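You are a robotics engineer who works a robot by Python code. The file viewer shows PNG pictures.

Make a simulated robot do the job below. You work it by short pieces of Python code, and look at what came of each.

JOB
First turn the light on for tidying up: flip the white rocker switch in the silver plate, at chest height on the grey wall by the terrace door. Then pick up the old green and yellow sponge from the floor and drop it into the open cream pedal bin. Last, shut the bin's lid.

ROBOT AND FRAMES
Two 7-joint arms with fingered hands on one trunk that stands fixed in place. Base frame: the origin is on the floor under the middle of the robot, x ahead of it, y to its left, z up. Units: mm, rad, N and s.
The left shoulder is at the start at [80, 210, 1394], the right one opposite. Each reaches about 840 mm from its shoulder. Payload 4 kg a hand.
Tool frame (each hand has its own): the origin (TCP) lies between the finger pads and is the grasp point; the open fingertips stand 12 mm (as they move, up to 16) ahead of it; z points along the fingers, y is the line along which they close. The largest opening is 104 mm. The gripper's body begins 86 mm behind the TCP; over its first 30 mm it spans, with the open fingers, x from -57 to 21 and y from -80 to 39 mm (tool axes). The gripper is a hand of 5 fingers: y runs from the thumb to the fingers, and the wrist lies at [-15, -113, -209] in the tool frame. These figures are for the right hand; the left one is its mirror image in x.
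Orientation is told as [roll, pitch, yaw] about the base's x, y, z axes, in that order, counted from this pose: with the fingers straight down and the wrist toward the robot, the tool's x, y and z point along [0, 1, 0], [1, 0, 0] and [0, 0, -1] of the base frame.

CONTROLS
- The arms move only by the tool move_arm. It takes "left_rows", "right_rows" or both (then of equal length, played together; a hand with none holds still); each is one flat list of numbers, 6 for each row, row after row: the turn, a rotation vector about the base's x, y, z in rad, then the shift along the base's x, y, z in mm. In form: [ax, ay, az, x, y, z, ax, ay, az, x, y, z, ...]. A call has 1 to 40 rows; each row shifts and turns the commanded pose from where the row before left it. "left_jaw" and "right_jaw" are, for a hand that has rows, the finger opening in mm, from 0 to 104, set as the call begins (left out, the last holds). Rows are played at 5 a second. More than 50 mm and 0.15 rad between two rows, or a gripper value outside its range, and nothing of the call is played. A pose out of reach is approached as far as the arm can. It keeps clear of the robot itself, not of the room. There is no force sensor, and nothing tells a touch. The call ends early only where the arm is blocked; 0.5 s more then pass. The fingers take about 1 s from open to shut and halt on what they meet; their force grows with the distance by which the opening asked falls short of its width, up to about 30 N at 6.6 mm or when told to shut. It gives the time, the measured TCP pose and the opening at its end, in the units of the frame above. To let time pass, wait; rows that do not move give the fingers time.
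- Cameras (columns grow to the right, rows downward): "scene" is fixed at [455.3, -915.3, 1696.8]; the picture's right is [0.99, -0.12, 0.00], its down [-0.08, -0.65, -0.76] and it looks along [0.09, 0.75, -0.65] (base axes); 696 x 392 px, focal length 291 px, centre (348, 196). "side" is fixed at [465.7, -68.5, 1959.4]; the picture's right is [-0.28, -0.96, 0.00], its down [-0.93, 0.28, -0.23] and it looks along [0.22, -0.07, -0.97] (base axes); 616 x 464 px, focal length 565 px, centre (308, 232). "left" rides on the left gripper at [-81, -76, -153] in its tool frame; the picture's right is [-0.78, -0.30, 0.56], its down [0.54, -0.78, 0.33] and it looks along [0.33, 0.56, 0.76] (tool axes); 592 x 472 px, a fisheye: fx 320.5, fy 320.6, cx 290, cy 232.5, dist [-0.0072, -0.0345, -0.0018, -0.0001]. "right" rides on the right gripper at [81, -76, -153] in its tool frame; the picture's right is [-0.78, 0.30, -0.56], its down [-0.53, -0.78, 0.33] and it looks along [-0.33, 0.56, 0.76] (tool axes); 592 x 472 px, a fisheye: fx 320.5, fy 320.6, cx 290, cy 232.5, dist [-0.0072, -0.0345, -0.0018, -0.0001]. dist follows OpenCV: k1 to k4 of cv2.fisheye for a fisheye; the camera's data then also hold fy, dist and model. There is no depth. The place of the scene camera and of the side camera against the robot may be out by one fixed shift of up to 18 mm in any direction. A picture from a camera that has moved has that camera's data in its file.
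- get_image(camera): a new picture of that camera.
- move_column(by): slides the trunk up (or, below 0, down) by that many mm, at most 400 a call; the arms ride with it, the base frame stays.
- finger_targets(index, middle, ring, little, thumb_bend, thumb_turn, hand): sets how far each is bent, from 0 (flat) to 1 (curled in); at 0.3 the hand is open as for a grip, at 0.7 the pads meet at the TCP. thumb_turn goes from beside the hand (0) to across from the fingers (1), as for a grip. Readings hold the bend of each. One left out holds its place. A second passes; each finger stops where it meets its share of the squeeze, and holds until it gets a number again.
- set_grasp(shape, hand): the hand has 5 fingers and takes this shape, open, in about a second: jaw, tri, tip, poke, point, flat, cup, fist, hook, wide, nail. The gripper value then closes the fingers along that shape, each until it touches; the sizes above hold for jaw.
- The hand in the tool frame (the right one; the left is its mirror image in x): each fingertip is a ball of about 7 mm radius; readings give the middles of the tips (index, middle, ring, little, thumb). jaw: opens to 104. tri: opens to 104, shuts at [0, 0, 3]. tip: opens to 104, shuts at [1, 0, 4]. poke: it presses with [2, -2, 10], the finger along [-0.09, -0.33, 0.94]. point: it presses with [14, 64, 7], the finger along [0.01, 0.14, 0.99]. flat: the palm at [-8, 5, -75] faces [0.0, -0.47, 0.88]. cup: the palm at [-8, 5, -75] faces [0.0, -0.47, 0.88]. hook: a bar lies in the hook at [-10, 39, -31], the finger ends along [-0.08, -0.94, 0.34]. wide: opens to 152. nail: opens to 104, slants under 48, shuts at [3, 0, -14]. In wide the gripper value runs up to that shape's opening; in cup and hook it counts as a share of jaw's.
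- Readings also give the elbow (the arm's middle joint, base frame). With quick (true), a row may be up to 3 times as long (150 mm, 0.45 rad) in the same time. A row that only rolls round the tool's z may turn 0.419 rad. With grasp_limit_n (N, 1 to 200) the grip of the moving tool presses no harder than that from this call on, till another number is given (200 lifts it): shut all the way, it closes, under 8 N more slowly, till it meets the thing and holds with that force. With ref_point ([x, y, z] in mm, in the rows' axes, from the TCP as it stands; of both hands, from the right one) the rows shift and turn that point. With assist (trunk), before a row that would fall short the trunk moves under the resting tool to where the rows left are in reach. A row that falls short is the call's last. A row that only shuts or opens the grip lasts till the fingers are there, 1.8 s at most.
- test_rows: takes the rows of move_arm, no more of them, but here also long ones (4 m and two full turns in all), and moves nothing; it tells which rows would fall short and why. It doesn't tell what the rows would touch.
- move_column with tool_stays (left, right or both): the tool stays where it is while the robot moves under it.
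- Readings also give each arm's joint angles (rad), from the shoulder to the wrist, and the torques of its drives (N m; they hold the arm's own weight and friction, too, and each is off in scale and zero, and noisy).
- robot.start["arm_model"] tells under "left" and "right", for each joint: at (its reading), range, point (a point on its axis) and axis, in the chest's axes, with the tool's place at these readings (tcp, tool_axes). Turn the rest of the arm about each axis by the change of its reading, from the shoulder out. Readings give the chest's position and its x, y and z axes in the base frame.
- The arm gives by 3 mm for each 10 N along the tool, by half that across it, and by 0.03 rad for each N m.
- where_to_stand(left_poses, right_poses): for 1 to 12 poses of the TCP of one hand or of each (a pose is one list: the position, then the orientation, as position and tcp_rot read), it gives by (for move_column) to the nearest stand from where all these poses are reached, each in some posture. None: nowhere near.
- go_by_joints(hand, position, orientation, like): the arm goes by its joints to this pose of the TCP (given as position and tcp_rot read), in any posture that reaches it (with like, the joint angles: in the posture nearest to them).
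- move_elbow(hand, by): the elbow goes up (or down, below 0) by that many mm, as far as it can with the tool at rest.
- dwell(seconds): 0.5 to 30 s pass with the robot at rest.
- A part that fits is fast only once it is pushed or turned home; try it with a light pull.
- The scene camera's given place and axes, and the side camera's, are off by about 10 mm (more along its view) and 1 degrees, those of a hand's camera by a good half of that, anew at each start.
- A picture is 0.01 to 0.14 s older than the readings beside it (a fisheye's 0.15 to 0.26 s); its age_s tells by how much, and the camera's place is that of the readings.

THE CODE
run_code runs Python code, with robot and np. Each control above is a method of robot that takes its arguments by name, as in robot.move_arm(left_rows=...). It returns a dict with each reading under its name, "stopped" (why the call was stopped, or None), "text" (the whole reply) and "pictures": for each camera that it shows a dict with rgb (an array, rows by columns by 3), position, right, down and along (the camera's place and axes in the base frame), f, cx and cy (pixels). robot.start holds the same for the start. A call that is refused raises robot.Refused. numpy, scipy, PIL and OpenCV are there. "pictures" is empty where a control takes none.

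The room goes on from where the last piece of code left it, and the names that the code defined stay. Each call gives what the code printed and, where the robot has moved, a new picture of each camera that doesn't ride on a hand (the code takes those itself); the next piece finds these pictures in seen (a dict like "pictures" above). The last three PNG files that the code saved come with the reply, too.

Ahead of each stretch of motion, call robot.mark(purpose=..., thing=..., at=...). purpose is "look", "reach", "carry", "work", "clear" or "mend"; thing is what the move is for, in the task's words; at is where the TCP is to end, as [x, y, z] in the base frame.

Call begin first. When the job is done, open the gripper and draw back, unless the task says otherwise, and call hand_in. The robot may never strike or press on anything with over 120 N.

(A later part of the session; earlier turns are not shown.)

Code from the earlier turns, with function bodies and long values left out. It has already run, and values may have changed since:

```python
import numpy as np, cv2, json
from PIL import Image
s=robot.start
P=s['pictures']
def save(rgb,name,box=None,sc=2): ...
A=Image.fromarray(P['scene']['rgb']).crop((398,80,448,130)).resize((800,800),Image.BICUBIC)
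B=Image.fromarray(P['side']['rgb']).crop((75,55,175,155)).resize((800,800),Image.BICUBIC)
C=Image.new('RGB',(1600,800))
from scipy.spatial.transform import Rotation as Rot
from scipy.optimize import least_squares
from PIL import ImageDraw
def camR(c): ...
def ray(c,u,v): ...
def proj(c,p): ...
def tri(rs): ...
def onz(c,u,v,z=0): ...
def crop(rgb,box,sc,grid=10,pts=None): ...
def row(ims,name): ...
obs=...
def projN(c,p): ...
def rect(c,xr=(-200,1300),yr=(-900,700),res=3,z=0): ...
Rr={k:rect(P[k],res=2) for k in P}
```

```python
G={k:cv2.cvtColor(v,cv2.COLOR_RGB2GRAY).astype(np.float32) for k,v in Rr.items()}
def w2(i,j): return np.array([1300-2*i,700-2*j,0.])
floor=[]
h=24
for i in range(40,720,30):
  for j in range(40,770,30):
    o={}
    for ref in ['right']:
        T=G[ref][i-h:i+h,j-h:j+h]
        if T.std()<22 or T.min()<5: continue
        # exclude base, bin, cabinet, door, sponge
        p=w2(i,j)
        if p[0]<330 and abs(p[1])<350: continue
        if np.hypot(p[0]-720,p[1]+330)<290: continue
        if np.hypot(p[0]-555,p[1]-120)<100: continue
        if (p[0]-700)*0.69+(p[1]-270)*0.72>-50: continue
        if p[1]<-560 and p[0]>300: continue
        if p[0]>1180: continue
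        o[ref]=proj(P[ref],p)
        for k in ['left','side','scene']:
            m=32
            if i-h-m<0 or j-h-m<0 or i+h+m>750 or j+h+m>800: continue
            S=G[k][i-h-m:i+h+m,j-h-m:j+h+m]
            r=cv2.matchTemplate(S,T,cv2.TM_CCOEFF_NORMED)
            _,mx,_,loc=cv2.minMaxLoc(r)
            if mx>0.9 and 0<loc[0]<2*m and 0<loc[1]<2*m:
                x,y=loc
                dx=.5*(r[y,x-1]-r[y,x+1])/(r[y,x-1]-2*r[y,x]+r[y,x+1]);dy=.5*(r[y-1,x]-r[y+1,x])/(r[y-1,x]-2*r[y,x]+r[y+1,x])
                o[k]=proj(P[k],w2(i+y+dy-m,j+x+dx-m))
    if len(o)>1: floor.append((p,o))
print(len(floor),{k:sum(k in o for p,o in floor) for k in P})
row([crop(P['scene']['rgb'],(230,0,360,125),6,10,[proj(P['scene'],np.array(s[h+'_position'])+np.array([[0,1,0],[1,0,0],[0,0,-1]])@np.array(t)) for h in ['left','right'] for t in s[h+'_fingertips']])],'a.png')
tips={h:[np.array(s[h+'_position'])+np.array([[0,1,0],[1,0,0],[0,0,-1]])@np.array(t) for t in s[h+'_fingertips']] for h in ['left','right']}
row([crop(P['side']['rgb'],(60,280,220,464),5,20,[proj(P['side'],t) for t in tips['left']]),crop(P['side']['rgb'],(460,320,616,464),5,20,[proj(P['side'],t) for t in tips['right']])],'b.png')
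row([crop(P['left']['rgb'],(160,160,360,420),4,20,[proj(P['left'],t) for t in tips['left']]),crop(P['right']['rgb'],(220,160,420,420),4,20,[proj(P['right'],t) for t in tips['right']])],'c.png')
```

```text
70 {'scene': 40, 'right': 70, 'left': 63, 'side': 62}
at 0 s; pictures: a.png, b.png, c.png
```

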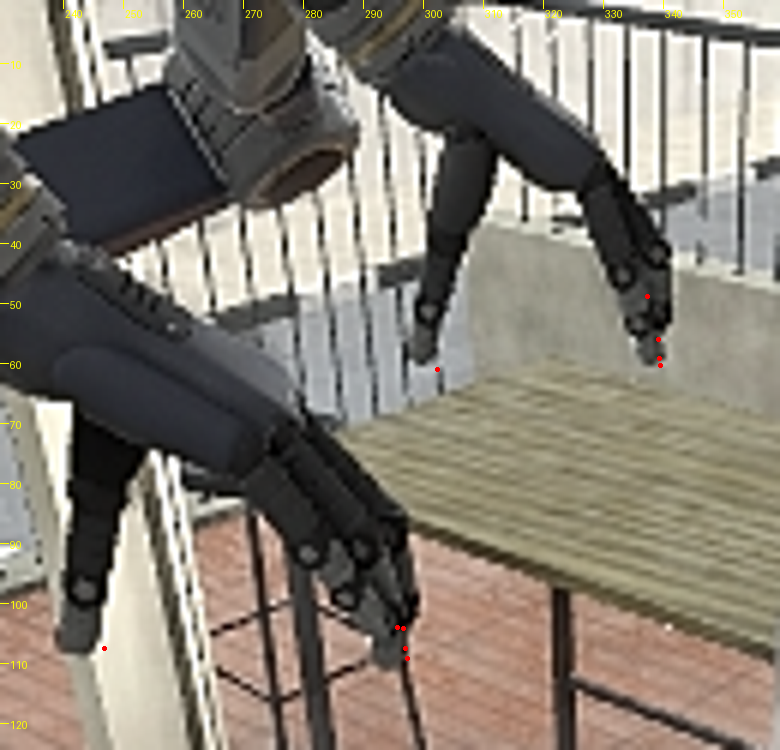

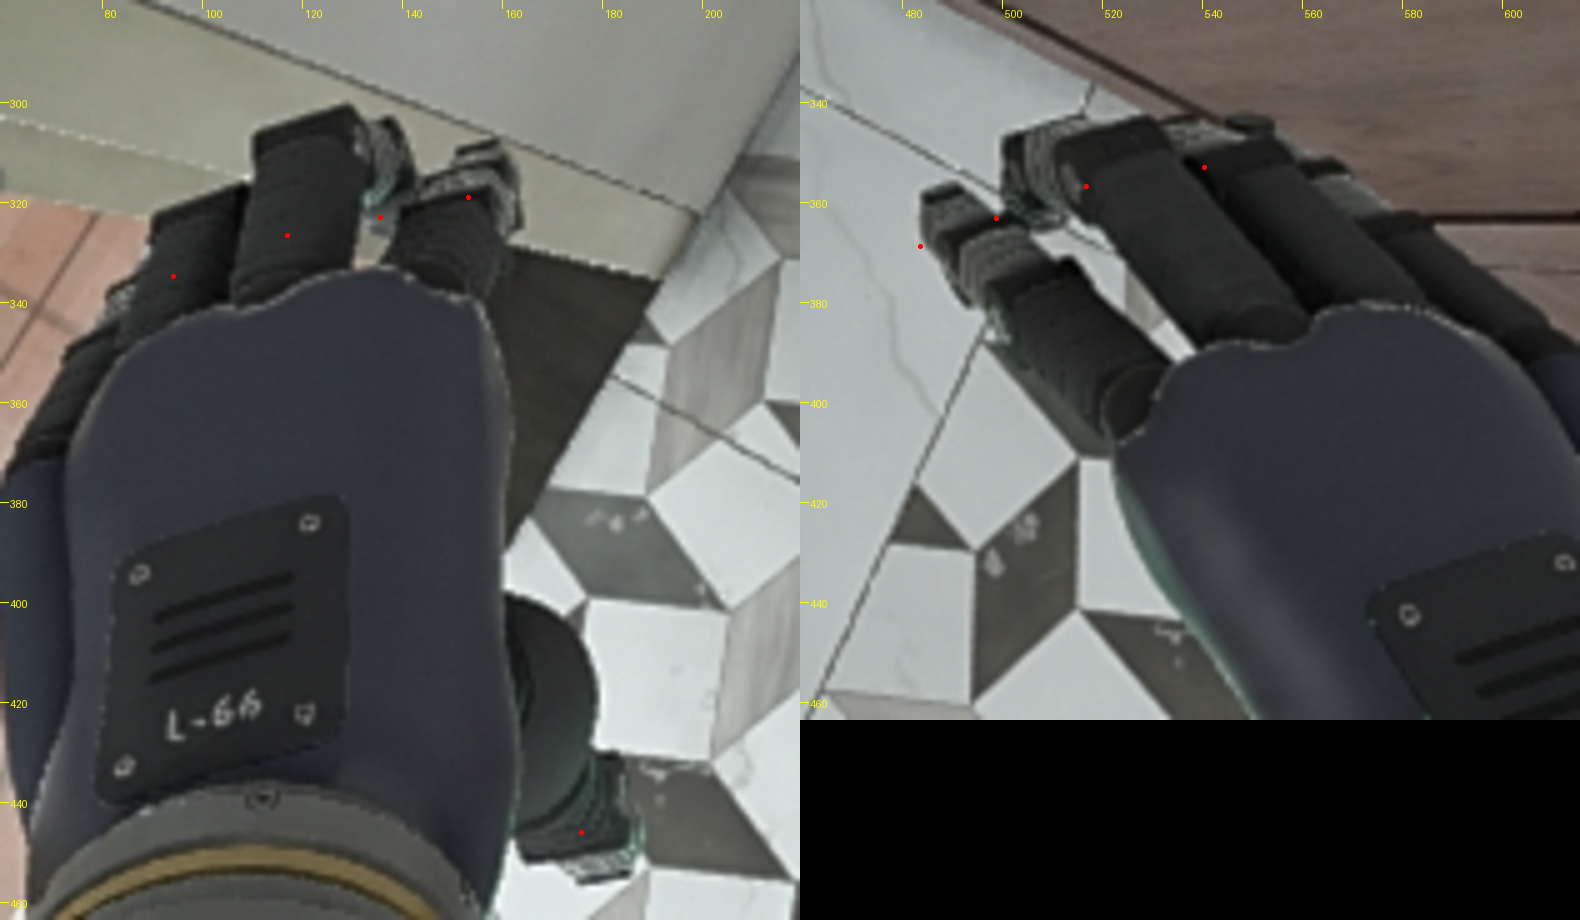

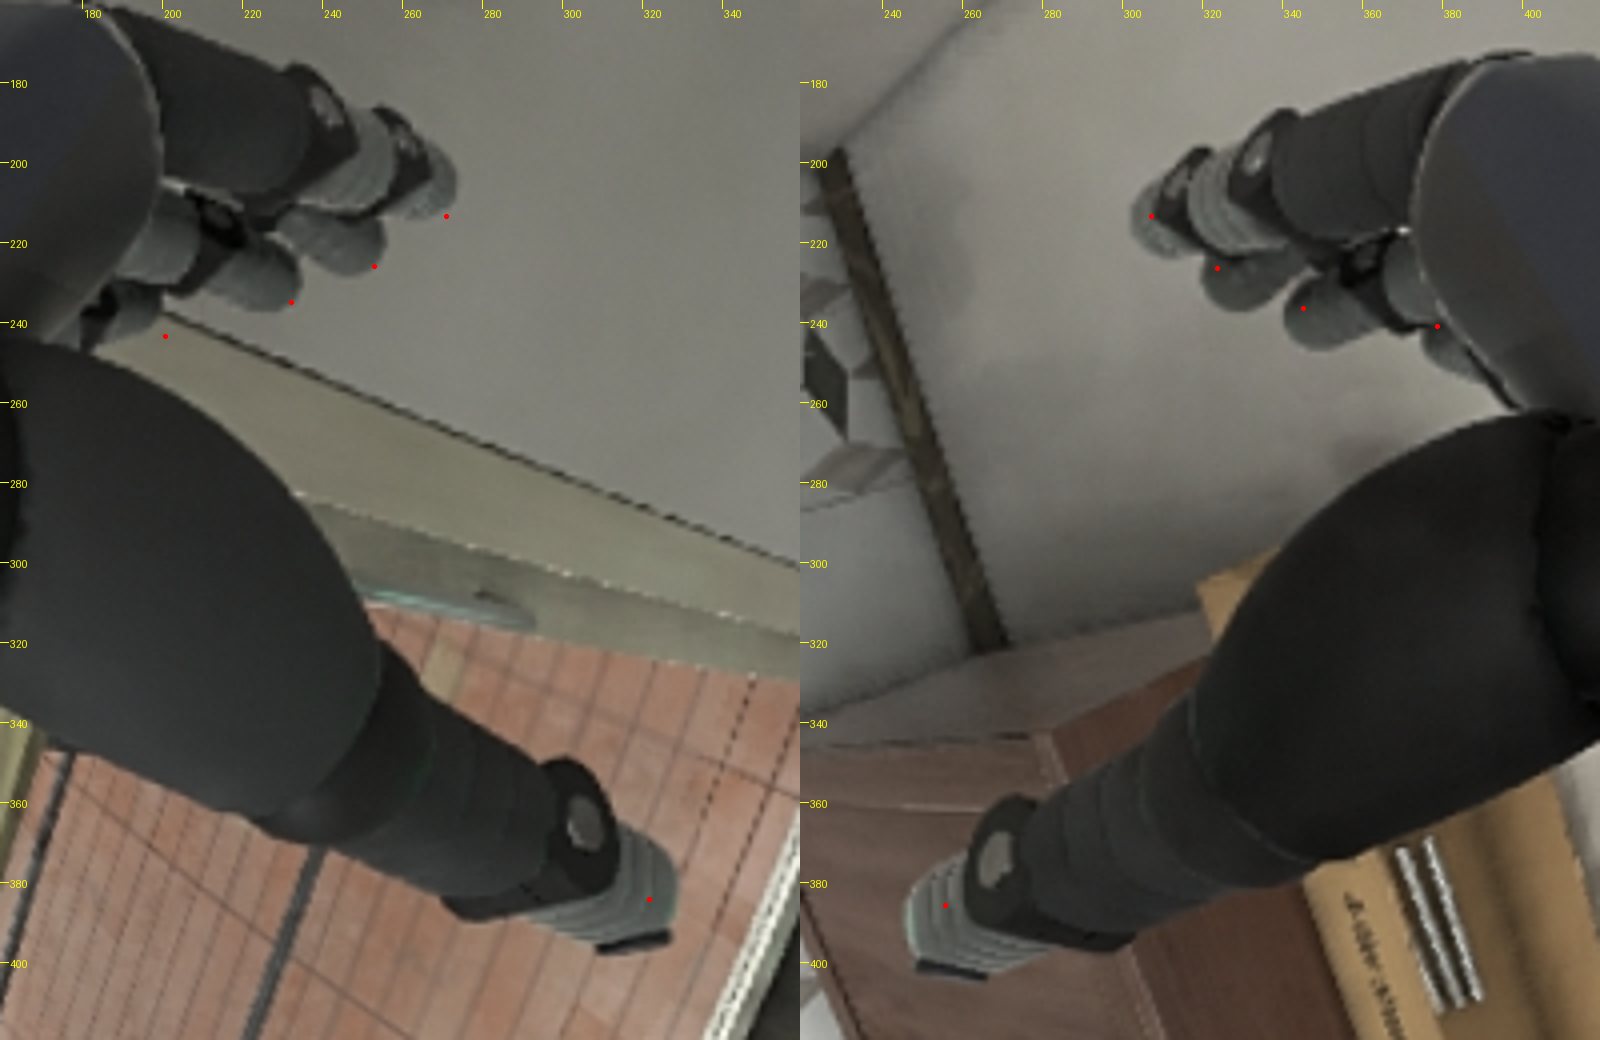

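```python
names=['left','right','side','scene']
def corr(c,x):
    d=dict(c);R0=camR(c);R1=R0@Rot.from_rotvec(x[:3]).as_matrix()
    d['right'],d['down'],d['along']=R1.T;d['position']=np.array(c['position'])+R0@x[3:6];return d
known=[('left',tips['left'][0],(265,206),1.5),('left',tips['left'][1],(246,219),1.5),('left',tips['left'][2],(225,228),1.5),('left',tips['left'][4],(317,379),3),
('right',tips['right'][0],(312,214),1.5),('right',tips['right'][1],(329,228),1.5),('right',tips['right'][2],(350,238),1.5),('right',tips['right'][4],(259,387),3),
('scene',tips['left'][4],(300,58),1),('scene',tips['right'][4],(242.5,105.5),1),('scene',tips['right'][0],(294,108),1.5),('scene',tips['left'][0],(338,57.5),1),
('side',tips['right'][0],(489,363),3),('side',tips['left'][0],(156,316),3)]
keys=list(obs)
x0=np.concatenate([np.zeros(24)]+[tri([ray(P[c],*uv) for c,uv in obs[k].items()])[0] for k in keys]+[p[:2] for p,o in floor])
def res(x):
    C={n:corr(P[n],x[6*i:6*i+6]) for i,n in enumerate(names)}
    r=[]
    for i,n in enumerate(names):
        sr,st=(0.007,3.5) if i<2 else (0.012,12)
        r+=list(x[6*i:6*i+3]/sr)+list(x[6*i+3:6*i+6]/st)
    for n,p,uv,sg in known: r+=list((proj(C[n],p)-uv)/sg)
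    pts=x[24:24+3*len(keys)].reshape(-1,3);fl=x[24+3*len(keys):].reshape(-1,2);fl=np.c_[fl,np.zeros(len(fl))]
    for n in names:
        U=projN(C[n],pts);V=projN(C[n],fl)
        for i,k in enumerate(keys):
            if n in obs[k]: r+=list((U[i]-obs[k][n])/0.6)
        for i,(p,o) in enumerate(floor):
            if n in o: r+=list((V[i]-o[n])/0.4)
    return np.array(r)
sol=least_squares(res,x0,loss='soft_l1',x_scale='jac')
X=sol.x;print(np.sqrt(np.mean(sol.fun**2)))
CX={n:X[6*i:6*i+6] for i,n in enumerate(names)}
for n in names: print(n,np.degrees(CX[n][:3]).round(2).tolist(),CX[n][3:])
C0={n:corr(P[n],CX[n]) for n in names}
W={k:X[24+3*i:27+3*i] for i,k in enumerate(keys)}
cov=np.linalg.inv(sol.jac.T@sol.jac);sd=np.sqrt(np.diag(cov))
for i,k in enumerate(keys): print(k,W[k],sd[24+3*i:27+3*i])
for n,p,uv,sg in known: print(n,proj(C0[n],p)-uv)
print('wall floor line',[onz(C0['side'],*uv) for uv in [(199,322),(227,279),(262,219),(322.3,115.5)]])
print('cabinet corner',onz(C0['side'],456.5,301),tri([ray(C0['side'],544.5,271),ray(C0['scene'],345.5,354.3),ray(C0['right'],281,342.5)]))
```

```text
0.35402500851485147
left [-0.3, 0.06, 0.37] [4. 4. 4.]
right [-0.01, -0.06, -0.26] [-3.  -0.7 -1.2]
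side [-0.13, -0.12, 0.23] [-2.9  4.2  6.8]
scene [-0.71, 0.72, -0.91] [  0.3 -11.7   8.1]
pTL [ 829.7  111.4 1285.4] [2.4 1.6 2.5]
pTR [ 888.5   53.3 1285.5] [2.3 1.7 2.4]
pBR [ 887.    52.  1204.1] [2.4 1.8 2.6]
pBL [ 828.8  109.5 1205. ] [2.4 1.9 2.6]
rTL [ 839.7   93.9 1272.6] [2.4 1.6 2.4]
rTR [ 870.9   63.3 1272.6] [2.4 1.7 2.4]
rBR [ 865.8   58.2 1217.3] [2.3 1.6 2.3]
rBL [ 834.1   90.1 1219. ] [2.3 1.6 2.3]
sFL [596.5 107.   36.8] [4.5 4.5 8.4]
sFR [551.2  68.1  31. ] [4.5 4.6 9.4]
sNR [493.  139.9  21.2] [4.5 4.9 9.3]
sNL [540.2 178.4  29.9] [4.5 4.7 9.6]
left [-0.7 -0.2]
left [ 0.5 -0. ]
left [0.5 0.4]
left [-1.2  0.6]
right [-0.1  0.8]
right [-0.7 -0.3]
right [-0.6 -0.2]
right [ 2.2 -1.2]
scene [0.1 0.2]
scene [0. 0.]
scene [-0.4 -4.9]
scene [-0.1  0.9]
side [1.5 1.1]
side [-0.2 -1.1]
wall floor line [array([706.8, 257.6,   0. ]), array([822.8, 128. ,   0. ]), array([995.6, -46.6,   0. ]), array([1314.8, -368.8,    0. ])]
cabinet corner [ 522.1 -610.6    0. ] (array([ 506. , -578.9,  799.6]), [3.0, 1.7, 2.3])
at 0 s; pictures: none, as the robot has not moved
```

```python
def cv(box0,sc,off,pts): return [(box0[0]+(x-off)/sc-.5,box0[1]+y/sc-.5) for x,y in pts]
rim={'side':cv((190,200),4,720,[(1440,128),(1530,150),(1590,210),(1614,300),(1590,390),(1530,448),(1445,469),(1360,445),(1295,385),(1290,215),(1350,153)]),
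'scene':cv((310,250),6,0,[(203,465),(225,385),(280,328),(450,345),(495,400),(513,480),(490,560),(440,610),(370,628),(290,612),(225,550)]),
'left':cv((400,140),4,0,[(455,305),(530,335),(568,420),(545,510),(450,555),(375,520),(342,420),(385,330)]),
'right':cv((40,180),4,768,[(1310,286),(1390,320),(1428,410),(1400,490),(1320,528),(1235,495),(1193,400)])}
def circ(c,n,r,N=360):
    n=np.array(n,float);n/=np.linalg.norm(n);a=np.cross(n,[1,0,0.1]);a/=np.linalg.norm(a);b=np.cross(n,a)
    t=np.linspace(0,2*np.pi,N);return np.array(c)+r*(np.outer(np.cos(t),a)+np.outer(np.sin(t),b))
def dcurve(cam,pts3,uvs):
    U=projN(cam,pts3);return [np.min(np.linalg.norm(U-np.array(uv),axis=1)) for uv in uvs]
f=lambda x:np.concatenate([dcurve(C0[k],circ(x[:3],[0,0,1],x[3],2000),v) for k,v in rim.items()])
r=least_squares(f,[690,-310,300,120],diff_step=1e-3);print('rim',r.x,np.abs(r.fun).mean());RIM=r.x
print('tab ends top',tri([ray(C0['side'],*cv((190,200),4,720,[(1240,188)])[0]),ray(C0['scene'],*cv((310,250),6,0,[(437,92)])[0]),ray(C0['right'],*cv((40,180),4,768,[(1290,182)])[0]),ray(C0['left'],*cv((400,140),4,0,[(300,350)])[0])]))
print(tri([ray(C0['side'],*cv((190,200),4,720,[(1251,313)])[0]),ray(C0['scene'],*cv((310,250),6,0,[(342,87)])[0]),ray(C0['right'],*cv((40,180),4,768,[(1230,246)])[0]),ray(C0['left'],*cv((400,140),4,0,[(333,443)])[0])]))
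lid={'scene':cv((310,250),6,0,[(221,195),(245,148),(310,112),(380,110),(460,120),(520,165),(534,215),(505,272),(440,299),(370,300),(290,280),(240,240)])}
row([crop(P['scene']['rgb'],(330,255,410,385),8,10,projN(C0['scene'],circ(RIM[:3],[0,0,1],RIM[3],40))),crop(P['side']['rgb'],(295,210,425,335),8,10,projN(C0['side'],circ(RIM[:3],[0,0,1],RIM[3],40)))],'a.png')
```

```text
rim [ 657.1 -304.3  340.6  123.1] 0.42198780632452126
tab ends top (array([ 720.2, -166.1,  620.2]), [1.1, 2.1, 2.9, 1.3])
(array([ 648.7, -150.6,  614. ]), [1.2, 5.6, 2.5, 2.2])
at 0 s; pictures: a.png
```

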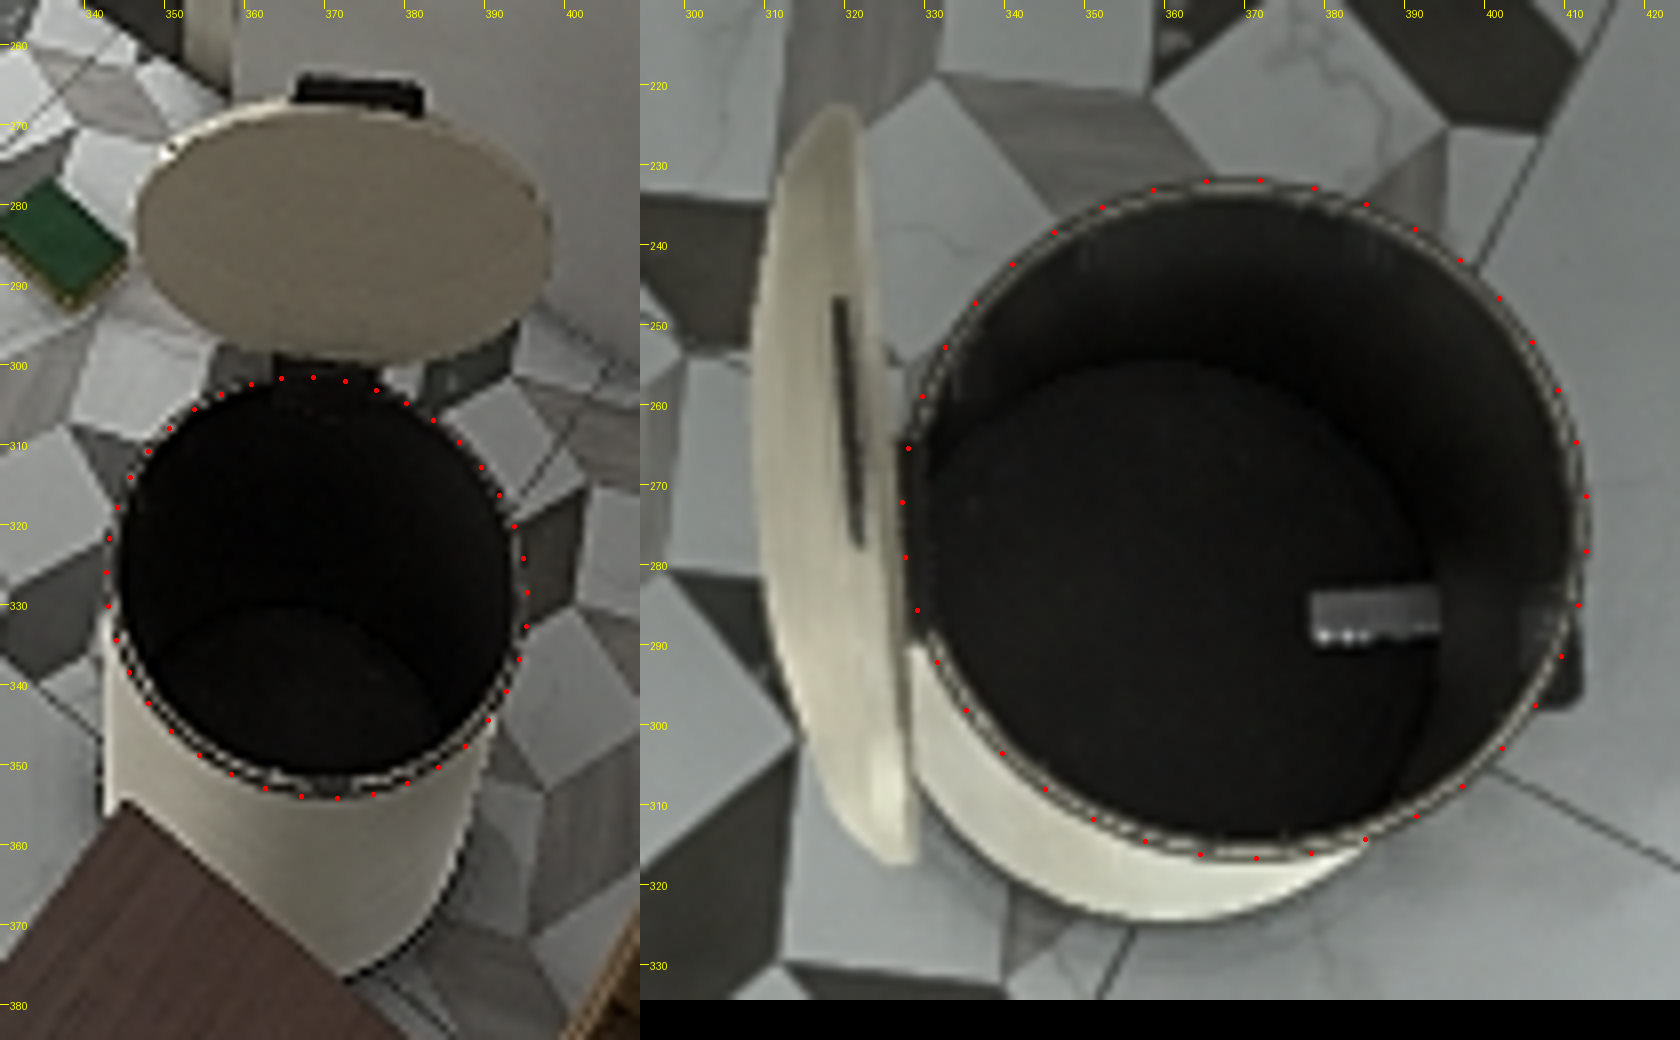

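```python
AM=s['arm_model']
RB=np.array([[0,1,0],[1,0,0],[0,0,-1.]]).T
def Rrpy(rpy): return Rot.from_euler('xyz',rpy).as_matrix()@RB
def rpyR(R): return Rot.from_matrix(R@RB.T).as_euler('xyz')
def fk(h,q,chest):
    m=AM[h];R=np.eye(3);t=np.zeros(3);pts=[]
    for i in range(7):
        a=np.array(m['axis'][i]);a/=np.linalg.norm(a);p=np.array(m['point'][i])
        pts.append(R@p+t)
        Ri=Rot.from_rotvec(a*(q[i]-m['at'][i])).as_matrix()
        t=R@(p-Ri@p)+t;R=R@Ri
    T=np.array(m['tool_axes']).T
    CA=np.array(s['chest axes']).T
    return CA@(R@np.array(m['tcp'])+t)+chest,CA@R@T,np.array(pts)@CA.T+chest
def ik(h,p,R,chest,q0,w=0.5):
    rg=np.array(AM[h]['range'])
    q0=np.clip(q0,rg[:,0]+.021,rg[:,1]-.021)
    def f(q):
        a,b,_=fk(h,q,chest)
        return np.r_[a-p,Rot.from_matrix(b@R.T).as_rotvec()*300,(q-q0)*w]
    r=least_squares(f,q0,bounds=(rg[:,0]+.02,rg[:,1]-.02))
    return r.x,np.linalg.norm(r.fun[:6])
def ori(az,pitch,roll=0):
    # fingers-down pose, pitched forward by pitch, rolled about the forward axis, turned to azimuth az (deg)
    return (Rot.from_euler('z',az,degrees=True)*Rot.from_euler('x',roll,degrees=True)*Rot.from_euler('y',-pitch,degrees=True)).as_matrix()@RB
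ch0=np.array(s['chest position'])
np.set_printoptions(precision=2,suppress=True)
print(fk('right',s['right_joint angles'],ch0))
tip=np.array([850.8,74.9,1228]);pt=np.array([14,64,7.])
for dz in [0,-200,-369]:
  for az,pi,ro in [(35,67,0),(35,67,30),(30,60,30),(28,67,45)]:
    R=ori(az,pi,ro);q,e=ik('right',tip-R@pt,R,ch0+[0,0,dz],np.array(s['right_joint angles']))
    print(dz,az,pi,ro,q,round(e,1),fk('right',q,ch0+[0,0,dz])[2][3],'finger',R@np.array([.01,.14,.99]))
chL=ch0+[0,0,-769]
for az,pi in [(39,0),(39,10),(30,10)]:
    R=ori(az,pi);q,e=ik('left',np.array([545,123,15]),R,chL,np.array(s['left_joint angles']));print('sponge',az,pi,q,round(e,1),fk('left',q,chL)[2][3:])
qs=q
for az,pi in [(-25,30),(-30,20),(-35,30),(-20,40)]:
    R=ori(az,pi);q,e=ik('left',np.array([635,-305,410]),R,chL,qs);print('drop',az,pi,q,round(e,1),fk('left',q,chL)[2][3:])
```

```text
(array([ 355.29, -235.19, 1408.07]), array([[ 0.,  1.,  0.],
       [ 1., -0., -0.],
       [-0.,  0., -1.]]), array([[  80.23, -210.96, 1463.79],
       [  80.26, -210.92, 1393.79],
       [ 117.26, -291.03, 1411.5 ],
       [ 195.03, -485.57, 1436.2 ],
       [ 202.19, -401.77, 1486.59],
       [ 241.37, -249.89, 1617.09],
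       [ 283.66, -249.95, 1561.21]]))
0 35 67 0 [-0.17  1.17 -1.31  0.05  0.73  0.7   0.53] 25.7 [ 353.88 -184.05 1272.21] finger [ 0.79  0.56 -0.26]
0 35 67 30 [-0.23  1.15 -1.24  0.05  0.9   0.63  0.83] 13.7 [ 348.33 -166.4  1265.22] finger [ 0.71  0.67 -0.22]
0 30 60 30 [-0.18  1.16 -1.26  0.17  0.95  0.47  0.76] 0.0 [ 352.44 -180.93 1269.71] finger [ 0.71  0.63 -0.32]
0 28 67 45 [-0.33  1.14 -1.06  0.05  1.16  0.57  0.69] 3.1 [ 340.58 -140.73 1260.82] finger [ 0.76  0.62 -0.18]
-200 35 67 0 [ 0.02  1.47 -1.45  0.41  0.78  0.36  0.66] 0.0 [ 377.99 -235.54 1160.2 ] finger [ 0.79  0.56 -0.26]
-200 35 67 30 [-0.01  1.33 -1.02  0.58  1.07  0.13  0.44] 0.0 [ 368.89 -224.8  1110.86] finger [ 0.71  0.67 -0.22]
-200 30 60 30 [-0.08  1.25 -0.61  0.68  0.65 -0.14  0.47] 0.0 [ 360.11 -201.   1084.42] finger [ 0.71  0.63 -0.32]
-200 28 67 45 [-0.45  1.17  0.28  0.68  0.27 -0.09  0.28] 0.0 [ 320.18  -90.41 1058.57] finger [ 0.76  0.62 -0.18]
-369 35 67 0 [-0.15  1.67 -0.33  0.24  1.75 -0.37 -1.3 ] 0.0 [ 378.27 -172.79 1035.06] finger [ 0.79  0.56 -0.26]
-369 35 67 30 [-0.07  1.64 -0.92  0.47  1.18 -0.13  0.37] 0.0 [ 380.71 -206.95 1034.09] finger [ 0.71  0.67 -0.22]
-369 30 60 30 [-0.06  1.7  -0.96  0.49  0.97 -0.29  0.62] 0.0 [ 379.75 -209.54 1050.81] finger [ 0.71  0.63 -0.32]
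-369 28 67 45 [-0.16  1.59 -0.73  0.56  0.03 -0.35  1.52] 0.0 [ 378.6  -175.12 1015.61] finger [ 0.76  0.62 -0.18]
sponge 39 0 [ 0.04  0.77 -1.71  0.59  0.32 -0.96  1.96] 0.0 [[290.73 238.32 411.88]
 [334.97 170.82 356.23]
 [447.39  63.24 224.3 ]
 [480.07  89.75 168.4 ]]
sponge 39 10 [-0.06  0.75 -1.81  0.53  0.22 -1.04  2.18] 0.0 [[290.14 215.06 409.37]
 [324.38 148.56 346.  ]
 [420.49  41.44 201.41]
 [460.21  73.67 153.68]]
sponge 30 10 [ 0.07  0.74 -1.87  0.65  0.09 -0.97  2.13] 0.0 [[285.96 242.38 407.85]
 [318.2  173.77 345.69]
 [409.26  61.93 201.41]
 [453.53  87.54 153.68]]
drop -25 30 [-0.56  1.44 -1.68  0.54  0.46 -0.68  1.34] 0.0 [[ 342.87   67.34  586.79]
 [ 367.32  -26.04  569.69]
 [ 457.45 -205.64  534.53]
 [ 515.8  -232.84  507.15]]
drop -30 20 [-0.61  1.45 -1.45  0.37  0.77 -0.66  0.79] 0.0 [[ 336.17   55.89  585.57]
 [ 373.75  -34.59  582.06]
 [ 488.19 -202.88  567.87]
 [ 538.97 -232.21  529.73]]
drop -35 30 [-0.47  1.47 -1.78  0.61  0.59 -0.48  1.23] 0.0 [[ 355.71   91.3   597.41]
 [ 382.57   -0.47  575.81]
 [ 477.4  -176.32  534.53]
 [ 530.14 -213.24  507.15]]
drop -20 40 [-0.6   1.39 -1.77  0.56  0.14 -0.79  1.71] 0.0 [[ 336.19   58.91  575.38]
 [ 354.27  -33.89  549.44]
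 [ 432.03 -215.17  497.4 ]
 [ 496.09 -238.45  481.62]]
at 0 s; pictures: none, as the robot has not moved
```

```python
from scipy.spatial.transform import Slerp, RotationSpline
from scipy.interpolate import CubicSpline, PchipInterpolator
last=dict(s)
def pose(h,r=None):
    r=r or last
    return np.array(r[h+'_position'],float),Rrpy(r[h+'_tcp_rot'])
def path(way,step=42,rstep=0.125,n=None,ease=True):
    # way: list of (p,R); smooth curve through them, returns list of poses (first = start)
    ps=np.array([w[0] for w in way],float);Rs=Rot.from_matrix(np.array([w[1] for w in way]))
    L=[0]
    for i in range(1,len(way)):
        L.append(L[-1]+max(np.linalg.norm(ps[i]-ps[i-1])/step,(Rs[i]*Rs[i-1].inv()).magnitude()/rstep,1e-3))
    L=np.array(L)
    if len(way)>2: fp=CubicSpline(L,ps,bc_type='natural');fr=RotationSpline(L,Rs)
    else: fp=lambda t:ps[0]+np.outer(t/L[-1],ps[1]-ps[0]);fr=Slerp(L,Rs)
    tt=np.linspace(0,L[-1],600);tt[-1]=L[-1];pp=fp(tt);rr=fr(tt)
    ds=np.maximum(np.linalg.norm(np.diff(pp,axis=0),axis=1)/step,(rr[1:]*rr[:-1].inv()).magnitude()/rstep)+1e-9
    S=np.r_[0,np.cumsum(ds)]
    def wts(n):
        k=np.arange(n);return np.minimum(1,np.minimum((k+1)/2.5,(n-k)/3.)) if ease else np.ones(n)
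    if n is None:
        n=1
        while wts(n).sum()<S[-1]: n+=1
    w=wts(n);u=np.r_[0,np.cumsum(w)]/w.sum()*S[-1]
    t=np.clip(np.interp(u,S,tt),0,L[-1])
    return list(zip(fp(t),fr(t).as_matrix()))
def rows(ps):
    out=[]
    for (a,A),(b,B) in zip(ps[:-1],ps[1:]):
        out+=list(Rot.from_matrix(B@A.T).as_rotvec())+list(b-a)
    return [round(float(x),5) for x in out]
def sim(h,ps,chest,q0,show=3):
    q=np.array(q0);out=[]
    for i,(p,R) in enumerate(ps):
        q,e=ik(h,p,R,chest,q);J=fk(h,q,chest)[2];out.append((q,J))
        if show and (i%show==0 or i==len(ps)-1): print(i,p.round(0),'q',q,'e',round(e,1),'el',J[3].round(0),'wr',J[5].round(0))
    return out
def show(r,hs=('left','right')):
    global last
    last={**last,**r}
    print('t',r.get('t'),'stopped',r.get('stopped'),'chest',r.get('chest position'))
    for h in hs:
        print(h,r[h+'_position'],r[h+'_tcp_rot'],'open',r[h+'_opening'],'el',r[h+'_elbow'],'q',r[h+'_joint angles'],'tau',r[h+'_joint torques'])
nW=np.array([0.711,0.703,0]);nW/=np.linalg.norm(nW)
for az,pi,ro in [(22,60,50),(22,62,60),(20,62,55),(22,58,45),(20,65,70)]:
    R=ori(az,pi,ro);q,e=ik('right',tip+nW*9-R@pt,R,ch0,np.array(s['right_joint angles']))
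    print(az,pi,ro,q,round(e,1),'finger',R@np.array([.01,.14,.99]),'n in tool',R.T@nW)
Rsw=ori(21,60,50)
pre=tip-nW*50-Rsw@pt
p0,R0=pose('right')
ps=path([(p0,R0),(np.array([600,-130,1290]),ori(12,38,28)),(pre,Rsw)])
print(len(ps));o=sim('right',ps,ch0,s['right_joint angles'])
print(robot.test_rows(right_rows=rows(ps)+[0,0,0,*(nW*30)]*2)['text'])
```

```text
22 60 50 [-0.31  1.15 -0.93  0.16  1.25  0.43  0.52] 0.0 finger [ 0.75  0.62 -0.23] n in tool [0.25 0.21 0.95]
22 62 60 [-0.31  1.   -0.43  0.51 -1.57 -0.31  2.98] 30.5 finger [ 0.76  0.63 -0.16] n in tool [0.19 0.14 0.97]
20 62 55 [-0.31  1.02 -0.53  0.47 -1.57 -0.37  2.98] 28.4 finger [ 0.79  0.59 -0.19] n in tool [0.24 0.12 0.96]
22 58 45 [-0.26  1.14 -0.94  0.22  1.22  0.38  0.46] 0.0 finger [ 0.74  0.61 -0.28] n in tool [0.27 0.26 0.93]
20 65 70 [-0.41  1.01 -0.22  0.49 -1.57 -0.38  2.98] 35.1 finger [ 0.8   0.59 -0.09] n in tool [0.14 0.03 0.99]
17
0 [ 358. -234. 1407.] q [ 1.13  1.77 -0.59  2.04  1.67 -1.97  0.94] e 0.0 el [ 197. -485. 1436.] wr [ 244. -250. 1616.]
3 [ 434. -210. 1372.] q [ 1.09  1.53 -0.77  2.11  1.33 -1.67  0.91] e 0.0 el [ 206. -483. 1366.] wr [ 284. -259. 1551.]
6 [ 534. -169. 1324.] q [ 1.02  1.14 -1.04  2.06  0.83 -1.19  0.87] e 0.0 el [ 207. -448. 1260.] wr [ 347. -256. 1444.]
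9 [ 625. -110. 1276.] q [ 0.8   0.83 -1.11  1.79  0.41 -0.71  0.93] e 0.0 el [ 218. -378. 1185.] wr [ 420. -215. 1338.]
12 [ 701.  -32. 1229.] q [ 0.32  0.68 -0.8   1.38 -0.04 -0.36  1.21] e 0.0 el [ 245. -281. 1152.] wr [ 489. -138. 1254.]
15 [ 761.   45. 1189.] q [-0.42  0.76  0.22  0.83 -0.48  0.06  1.19] e 0.0 el [ 254. -129. 1163.] wr [ 545.  -55. 1185.]
16 [ 769.   55. 1184.] q [-0.48  0.81  0.35  0.74 -0.48  0.14  1.11] e 0.0 el [ 259. -111. 1173.] wr [ 552.  -44. 1176.]
every row is in reach
right fingertips at the last pose, as now bent (base frame): [[852.0, 77.0, 1220.0], [857.0, 67.0, 1207.0], [858.0, 54.0, 1195.0], [848.0, 33.0, 1189.0], [770.0, 124.0, 1150.0]]
at 0 s; pictures: scene, side
```

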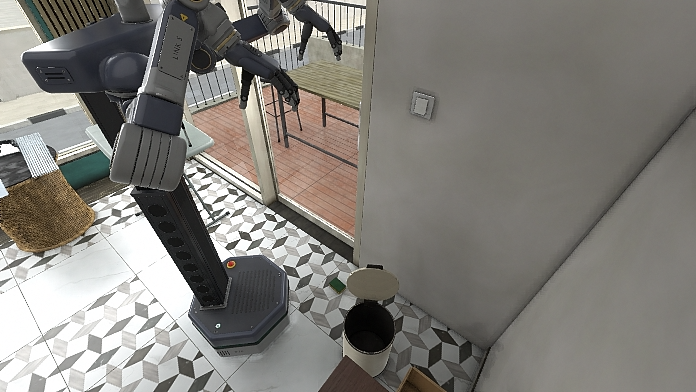

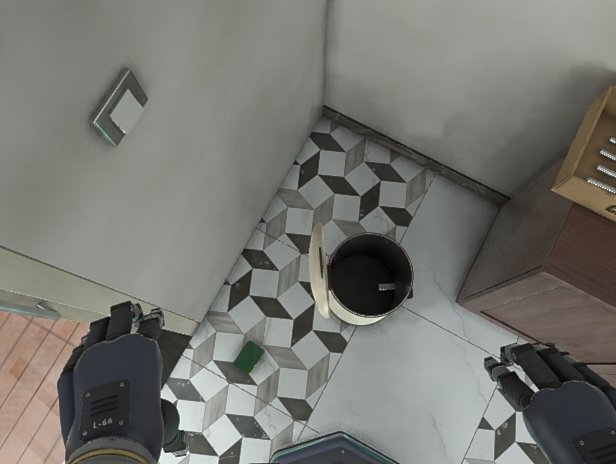

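```python
shR=np.array([80,-211,1394.]);wr=np.array([-15,-113,-209.])
best=[]
for az in range(5,40,2):
  for pi in range(30,80,2):
    for ro in range(20,100,5):
        R=ori(az,pi,ro);w=tip+nW*8-R@pt+R@wr
        d=np.linalg.norm(w-shR);fg=R@np.array([.01,.14,.99]);a=np.degrees(np.arccos(fg@nW))
        if d<574: best.append((a+ro*0.12,az,pi,ro,d,a,fg,R.T@nW))
best.sort(key=lambda x:x[0])
for b in best[:8]: print(b)
for az,pi,ro in [b[1:4] for b in best[:3]]:
    Rsw=ori(az,pi,ro);pre=tip-nW*50-Rsw@pt
    ps=path([(p0,R0),(np.array([600,-130,1300]),ori(az*.55,pi*.6,ro*.55)),(pre,Rsw)])
    print(az,pi,ro,len(ps));o=sim('right',ps+[(pre+nW*58,Rsw)],ch0,s['right_joint angles'],4)
```

```text
(np.float64(24.026781191190835), 5, 34, 70, np.float64(573.4406152784977), np.float64(15.626781191190835), array([ 0.61,  0.76, -0.24]), array([0.22, 0.3 , 0.93]))
(np.float64(24.413185705127436), 5, 38, 65, np.float64(573.4912054164921), np.float64(16.613185705127435), array([ 0.66,  0.69, -0.28]), array([0.27, 0.25, 0.93]))
(np.float64(24.721437564080926), 7, 38, 65, np.float64(573.3395829669432), np.float64(16.921437564080925), array([ 0.64,  0.72, -0.28]), array([0.26, 0.28, 0.92]))
(np.float64(25.24845316386826), 9, 38, 65, np.float64(573.6826638378088), np.float64(17.44845316386826), array([ 0.61,  0.74, -0.28]), array([0.25, 0.31, 0.92]))
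(np.float64(25.327826438891005), 5, 36, 65, np.float64(572.2057294360771), np.float64(17.527826438891005), array([ 0.64,  0.71, -0.29]), array([0.27, 0.28, 0.92]))
(np.float64(25.355922967883238), 5, 32, 70, np.float64(573.2525426442758), np.float64(16.95592296788324), array([ 0.58,  0.78, -0.25]), array([0.22, 0.33, 0.92]))
(np.float64(25.83437699652099), 7, 36, 65, np.float64(572.5033610152774), np.float64(18.03437699652099), array([ 0.61,  0.74, -0.29]), array([0.26, 0.31, 0.91]))
(np.float64(26.22208882751507), 7, 40, 60, np.float64(573.1227274153374), np.float64(19.02208882751507), array([ 0.67,  0.67, -0.33]), array([0.31, 0.27, 0.91]))
5 34 70 16
0 [ 358. -234. 1407.] q [ 1.13  1.77 -0.59  2.04  1.67 -1.97  0.94] e 0.0 el [ 197. -485. 1436.] wr [ 244. -250. 1616.]
4 [ 475. -196. 1358.] q [ 1.03  1.43 -0.85  2.    1.26 -1.56  0.94] e 0.0 el [ 220. -472. 1340.] wr [ 330. -269. 1532.]
8 [ 610. -122. 1295.] q [ 0.8   1.05 -1.03  1.74  0.83 -0.99  1.  ] e 0.0 el [ 245. -406. 1236.] wr [ 434. -242. 1402.]
12 [ 713.   -6. 1234.] q [ 0.32  0.86 -0.87  1.28  0.4  -0.49  1.34] e 0.0 el [ 282. -294. 1187.] wr [ 519. -136. 1284.]
16 [ 798.   99. 1205.] q [-0.25  1.05 -0.35  0.49 -0.   -0.05  1.55] e 0.0 el [ 324. -155. 1228.] wr [ 597.  -28. 1228.]
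5 38 65 16
0 [ 358. -234. 1407.] q [ 1.13  1.77 -0.59  2.04  1.67 -1.97  0.94] e 0.0 el [ 197. -485. 1436.] wr [ 244. -250. 1616.]
4 [ 476. -195. 1358.] q [ 1.03  1.44 -0.86  2.01  1.23 -1.55  0.95] e 0.0 el [ 220. -472. 1342.] wr [ 327. -264. 1530.]
8 [ 612. -121. 1294.] q [ 0.8   1.05 -1.06  1.77  0.73 -0.99  1.05] e 0.0 el [ 246. -406. 1236.] wr [ 428. -231. 1400.]
12 [ 714.   -5. 1231.] q [ 0.29  0.84 -0.87  1.29  0.18 -0.53  1.45] e 0.0 el [ 282. -287. 1184.] wr [ 512. -121. 1283.]
16 [ 800.  100. 1201.] q [-0.38  1.03  0.01  0.49 -0.68 -0.07  1.82] e 0.0 el [ 310. -120. 1223.] wr [ 590.  -11. 1228.]
7 38 65 16
0 [ 358. -234. 1407.] q [ 1.13  1.77 -0.59  2.04  1.67 -1.97  0.94] e 0.0 el [ 197. -485. 1436.] wr [ 244. -250. 1616.]
4 [ 476. -195. 1358.] q [ 1.03  1.44 -0.86  2.01  1.24 -1.55  0.93] e 0.0 el [ 219. -472. 1341.] wr [ 327. -265. 1531.]
8 [ 611. -122. 1294.] q [ 0.8   1.05 -1.05  1.76  0.77 -0.98  1.01] e 0.0 el [ 246. -406. 1236.] wr [ 430. -235. 1401.]
12 [ 714.   -6. 1231.] q [ 0.31  0.85 -0.88  1.28  0.27 -0.51  1.37] e 0.0 el [ 282. -291. 1186.] wr [ 515. -128. 1283.]
16 [ 799.   98. 1201.] q [-0.32  1.03 -0.15  0.49 -0.34 -0.06  1.62] e 0.0 el [ 317. -136. 1224.] wr [ 594.  -20. 1228.]
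at 0 s; pictures: none, as the robot has not moved
```

```python
az,pi,ro=7,38,65
Rsw=ori(az,pi,ro);pre=tip-nW*50-Rsw@pt
way=[(p0,R0),(np.array([600,-140,1290]),ori(az*.55,pi*.6,ro*.55)),(pre,Rsw)]
ps=path(way)
Lp=np.array(tips['left']+[P['left']['position'],[377,81,1630],[480,81,1520]])
print('min gap to left hand',min(np.linalg.norm(Lp-(p+R@np.array(k)),axis=1).min() for p,R in ps for k in ([81,-76,-153],[-15,-113,-209],[0,-50,-50])))
robot.mark(purpose='reach',thing='white rocker switch',at=[float(v) for v in pre])
r=robot.set_grasp(shape='point',hand='right');show(r,['right']);print(r['right_fingertips'],r['right_bend'])
r=robot.move_arm(right_rows=rows(ps));show(r);print(pre,rpyR(Rsw),r['right_fingertips'])
def pic(n):
    c=robot.get_image(camera=n)['pictures'][n];return corr(c,CX[n])
cR=pic('right');cS=pic('side');cC=pic('scene')
pp,RR=pose('right');ft=pp+RR@np.array(r['right_fingertips'][0]);print('index',ft,'to target',tip-ft)
mk=[W[k] for k in keys[:8]]+[tip,ft]
save(cR['rgb'],'a.png',None,2)
u=proj(cR,tip).astype(int)
row([crop(cR['rgb'],(u[0]-60,u[1]-60,u[0]+60,u[1]+60),7,10,[proj(cR,p) for p in mk]),crop(cS['rgb'],(75,55,215,195),6,10,[proj(cS,p) for p in mk])],'b.png')
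```

```text
min gap to left hand 131.7972923385663
t 1.6 stopped None chest [3.6, -1.8, 1393.7]
right [357.3, -233.5, 1407.7] [0.003, 0.001, 0.0] open 0.0 el [193.6, -483.8, 1434.4] q [1.138, 1.77, -0.578, 2.046, 1.682, -1.977, 0.946] tau [1.19, 8.95, 3.44, -3.08, -0.72, 0.54, -0.06]
[[14.2, 64.0, -1.0], [-10.2, -7.3, -55.0], [-24.6, -9.1, -58.8], [-38.4, -10.8, -61.1], [18.9, 33.4, -28.2]] [0.27, 0.98, 0.97, 0.96, 1.0, 0.62]
t 6.0 stopped None chest [5.0, 0.4, 1393.6]
left [490.0, 66.8, 1420.7] [0.0, 0.004, 0.002] open 103.7 el [336.1, 339.0, 1483.1] q [0.403, 1.904, -0.986, 1.559, 1.286, -1.894, 1.073] tau [-0.25, 11.76, 4.4, -1.24, -0.77, 0.45, -0.02]
right [756.8, 56.7, 1202.5] [1.212, -0.261, -0.495] open 0.0 el [292.5, -208.6, 1180.5] q [-0.058, 0.833, -0.545, 0.941, -0.136, -0.262, 1.677] tau [1.23, 14.48, 2.24, 6.82, -0.24, 1.16, -0.1]
[ 757.89   57.68 1200.99] [ 1.22 -0.26 -0.49] [[14.4, 62.8, -0.1], [-10.5, -7.6, -56.7], [-25.0, -9.8, -63.7], [-37.9, -10.0, -65.8], [18.0, 30.6, -26.3]]
index [ 809.48   33.9  1231.77] to target [41.32 41.   -3.77]
at 6 s; pictures: scene, side, a.png, b.png
```

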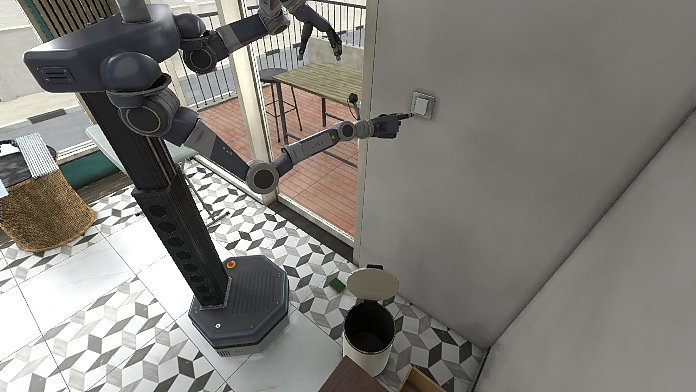

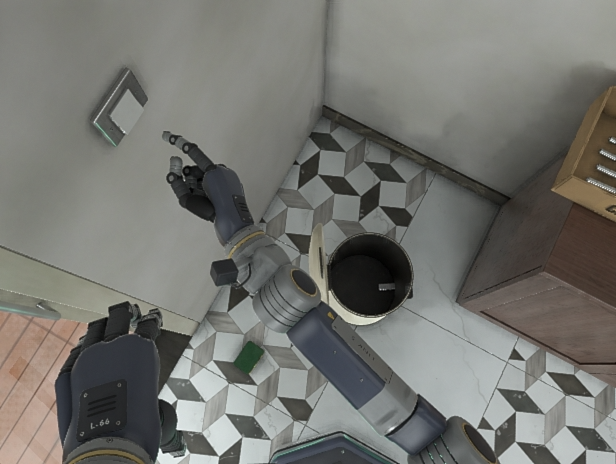

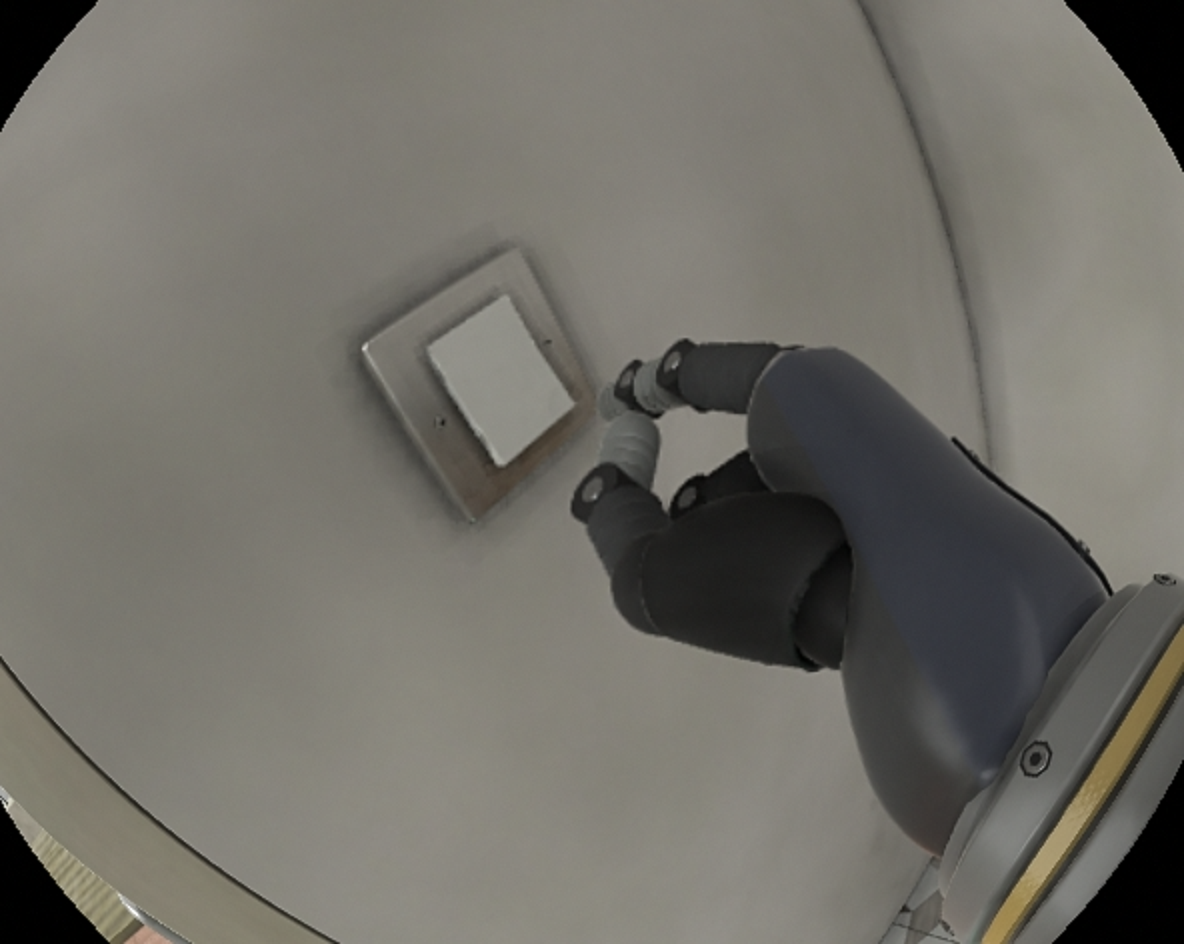

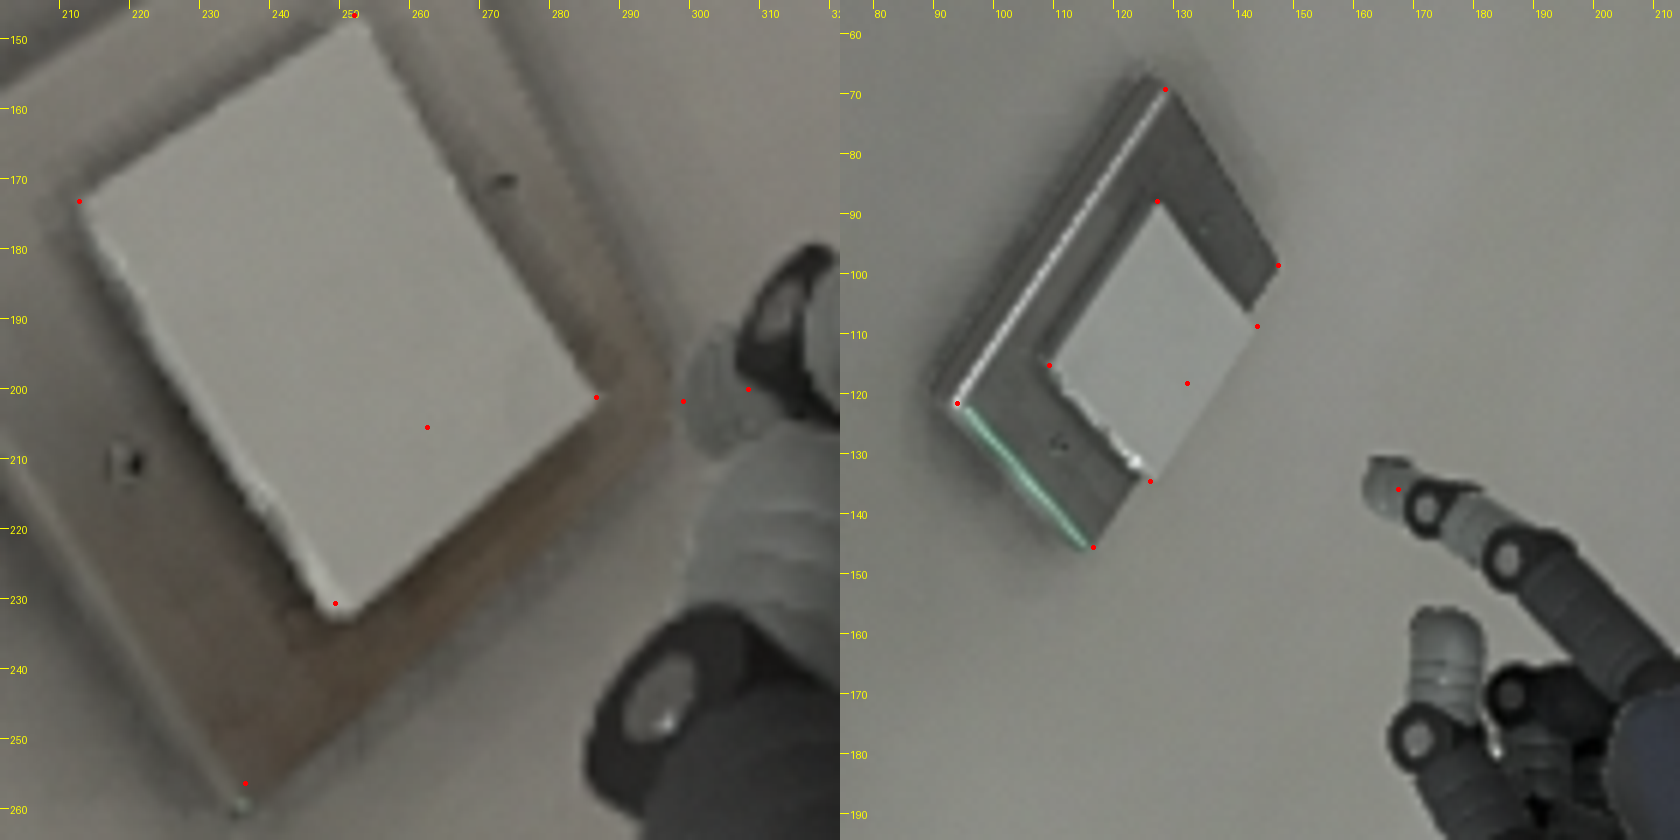

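```python
d=nW*59+np.array([0,0,-3.5])
robot.mark(purpose='work',thing='white rocker switch',at=[float(v) for v in pp+d])
rw=[]
for a,z in [(16,-2),(18,-1.5),(12,0),(7,0),(4,0),(2,0)]: rw+=[0,0,0,*(nW*a+[0,0,z])]
r=robot.move_arm(right_rows=[float(x) for x in rw]);show(r,['right']);print(r['right_fingertips'],r['right_bend'])
cR1=pic('right');cS1=pic('side')
p1,R1=pose('right');ft=p1+R1@np.array(r['right_fingertips'][0]);print('index',ft,'past face',(ft-tip)@nW+7)
mk=[W[k] for k in keys[:8]]
u=proj(cR1,tip).astype(int)
row([crop(cR1['rgb'],(u[0]-90,u[1]-80,u[0]+50,u[1]+60),6,10,[proj(cR1,p) for p in mk]),crop(cS1['rgb'],(75,55,215,195),6,10,[proj(cS1,p) for p in mk])],'b.png')
```

```text
t 7.6 stopped None chest [1.9, -0.2, 1393.6]
right [796.0, 93.6, 1199.2] [1.219, -0.264, -0.509] open 96.0 el [312.7, -141.6, 1214.3] q [-0.305, 1.002, -0.182, 0.55, -0.431, -0.096, 1.733] tau [-0.36, 18.17, 0.82, 7.84, -0.26, 1.49, -0.17]
[[12.8, 59.4, 1.3], [-10.5, -7.6, -56.7], [-25.0, -9.8, -63.7], [-37.9, -10.0, -65.8], [18.0, 30.6, -26.3]] [0.31, 1.0, 1.0, 1.0, 0.99, 0.87]
index [ 846.18   72.05 1225.87] past face 1.708244208641398
at 8 s; pictures: scene, side, b.png
```

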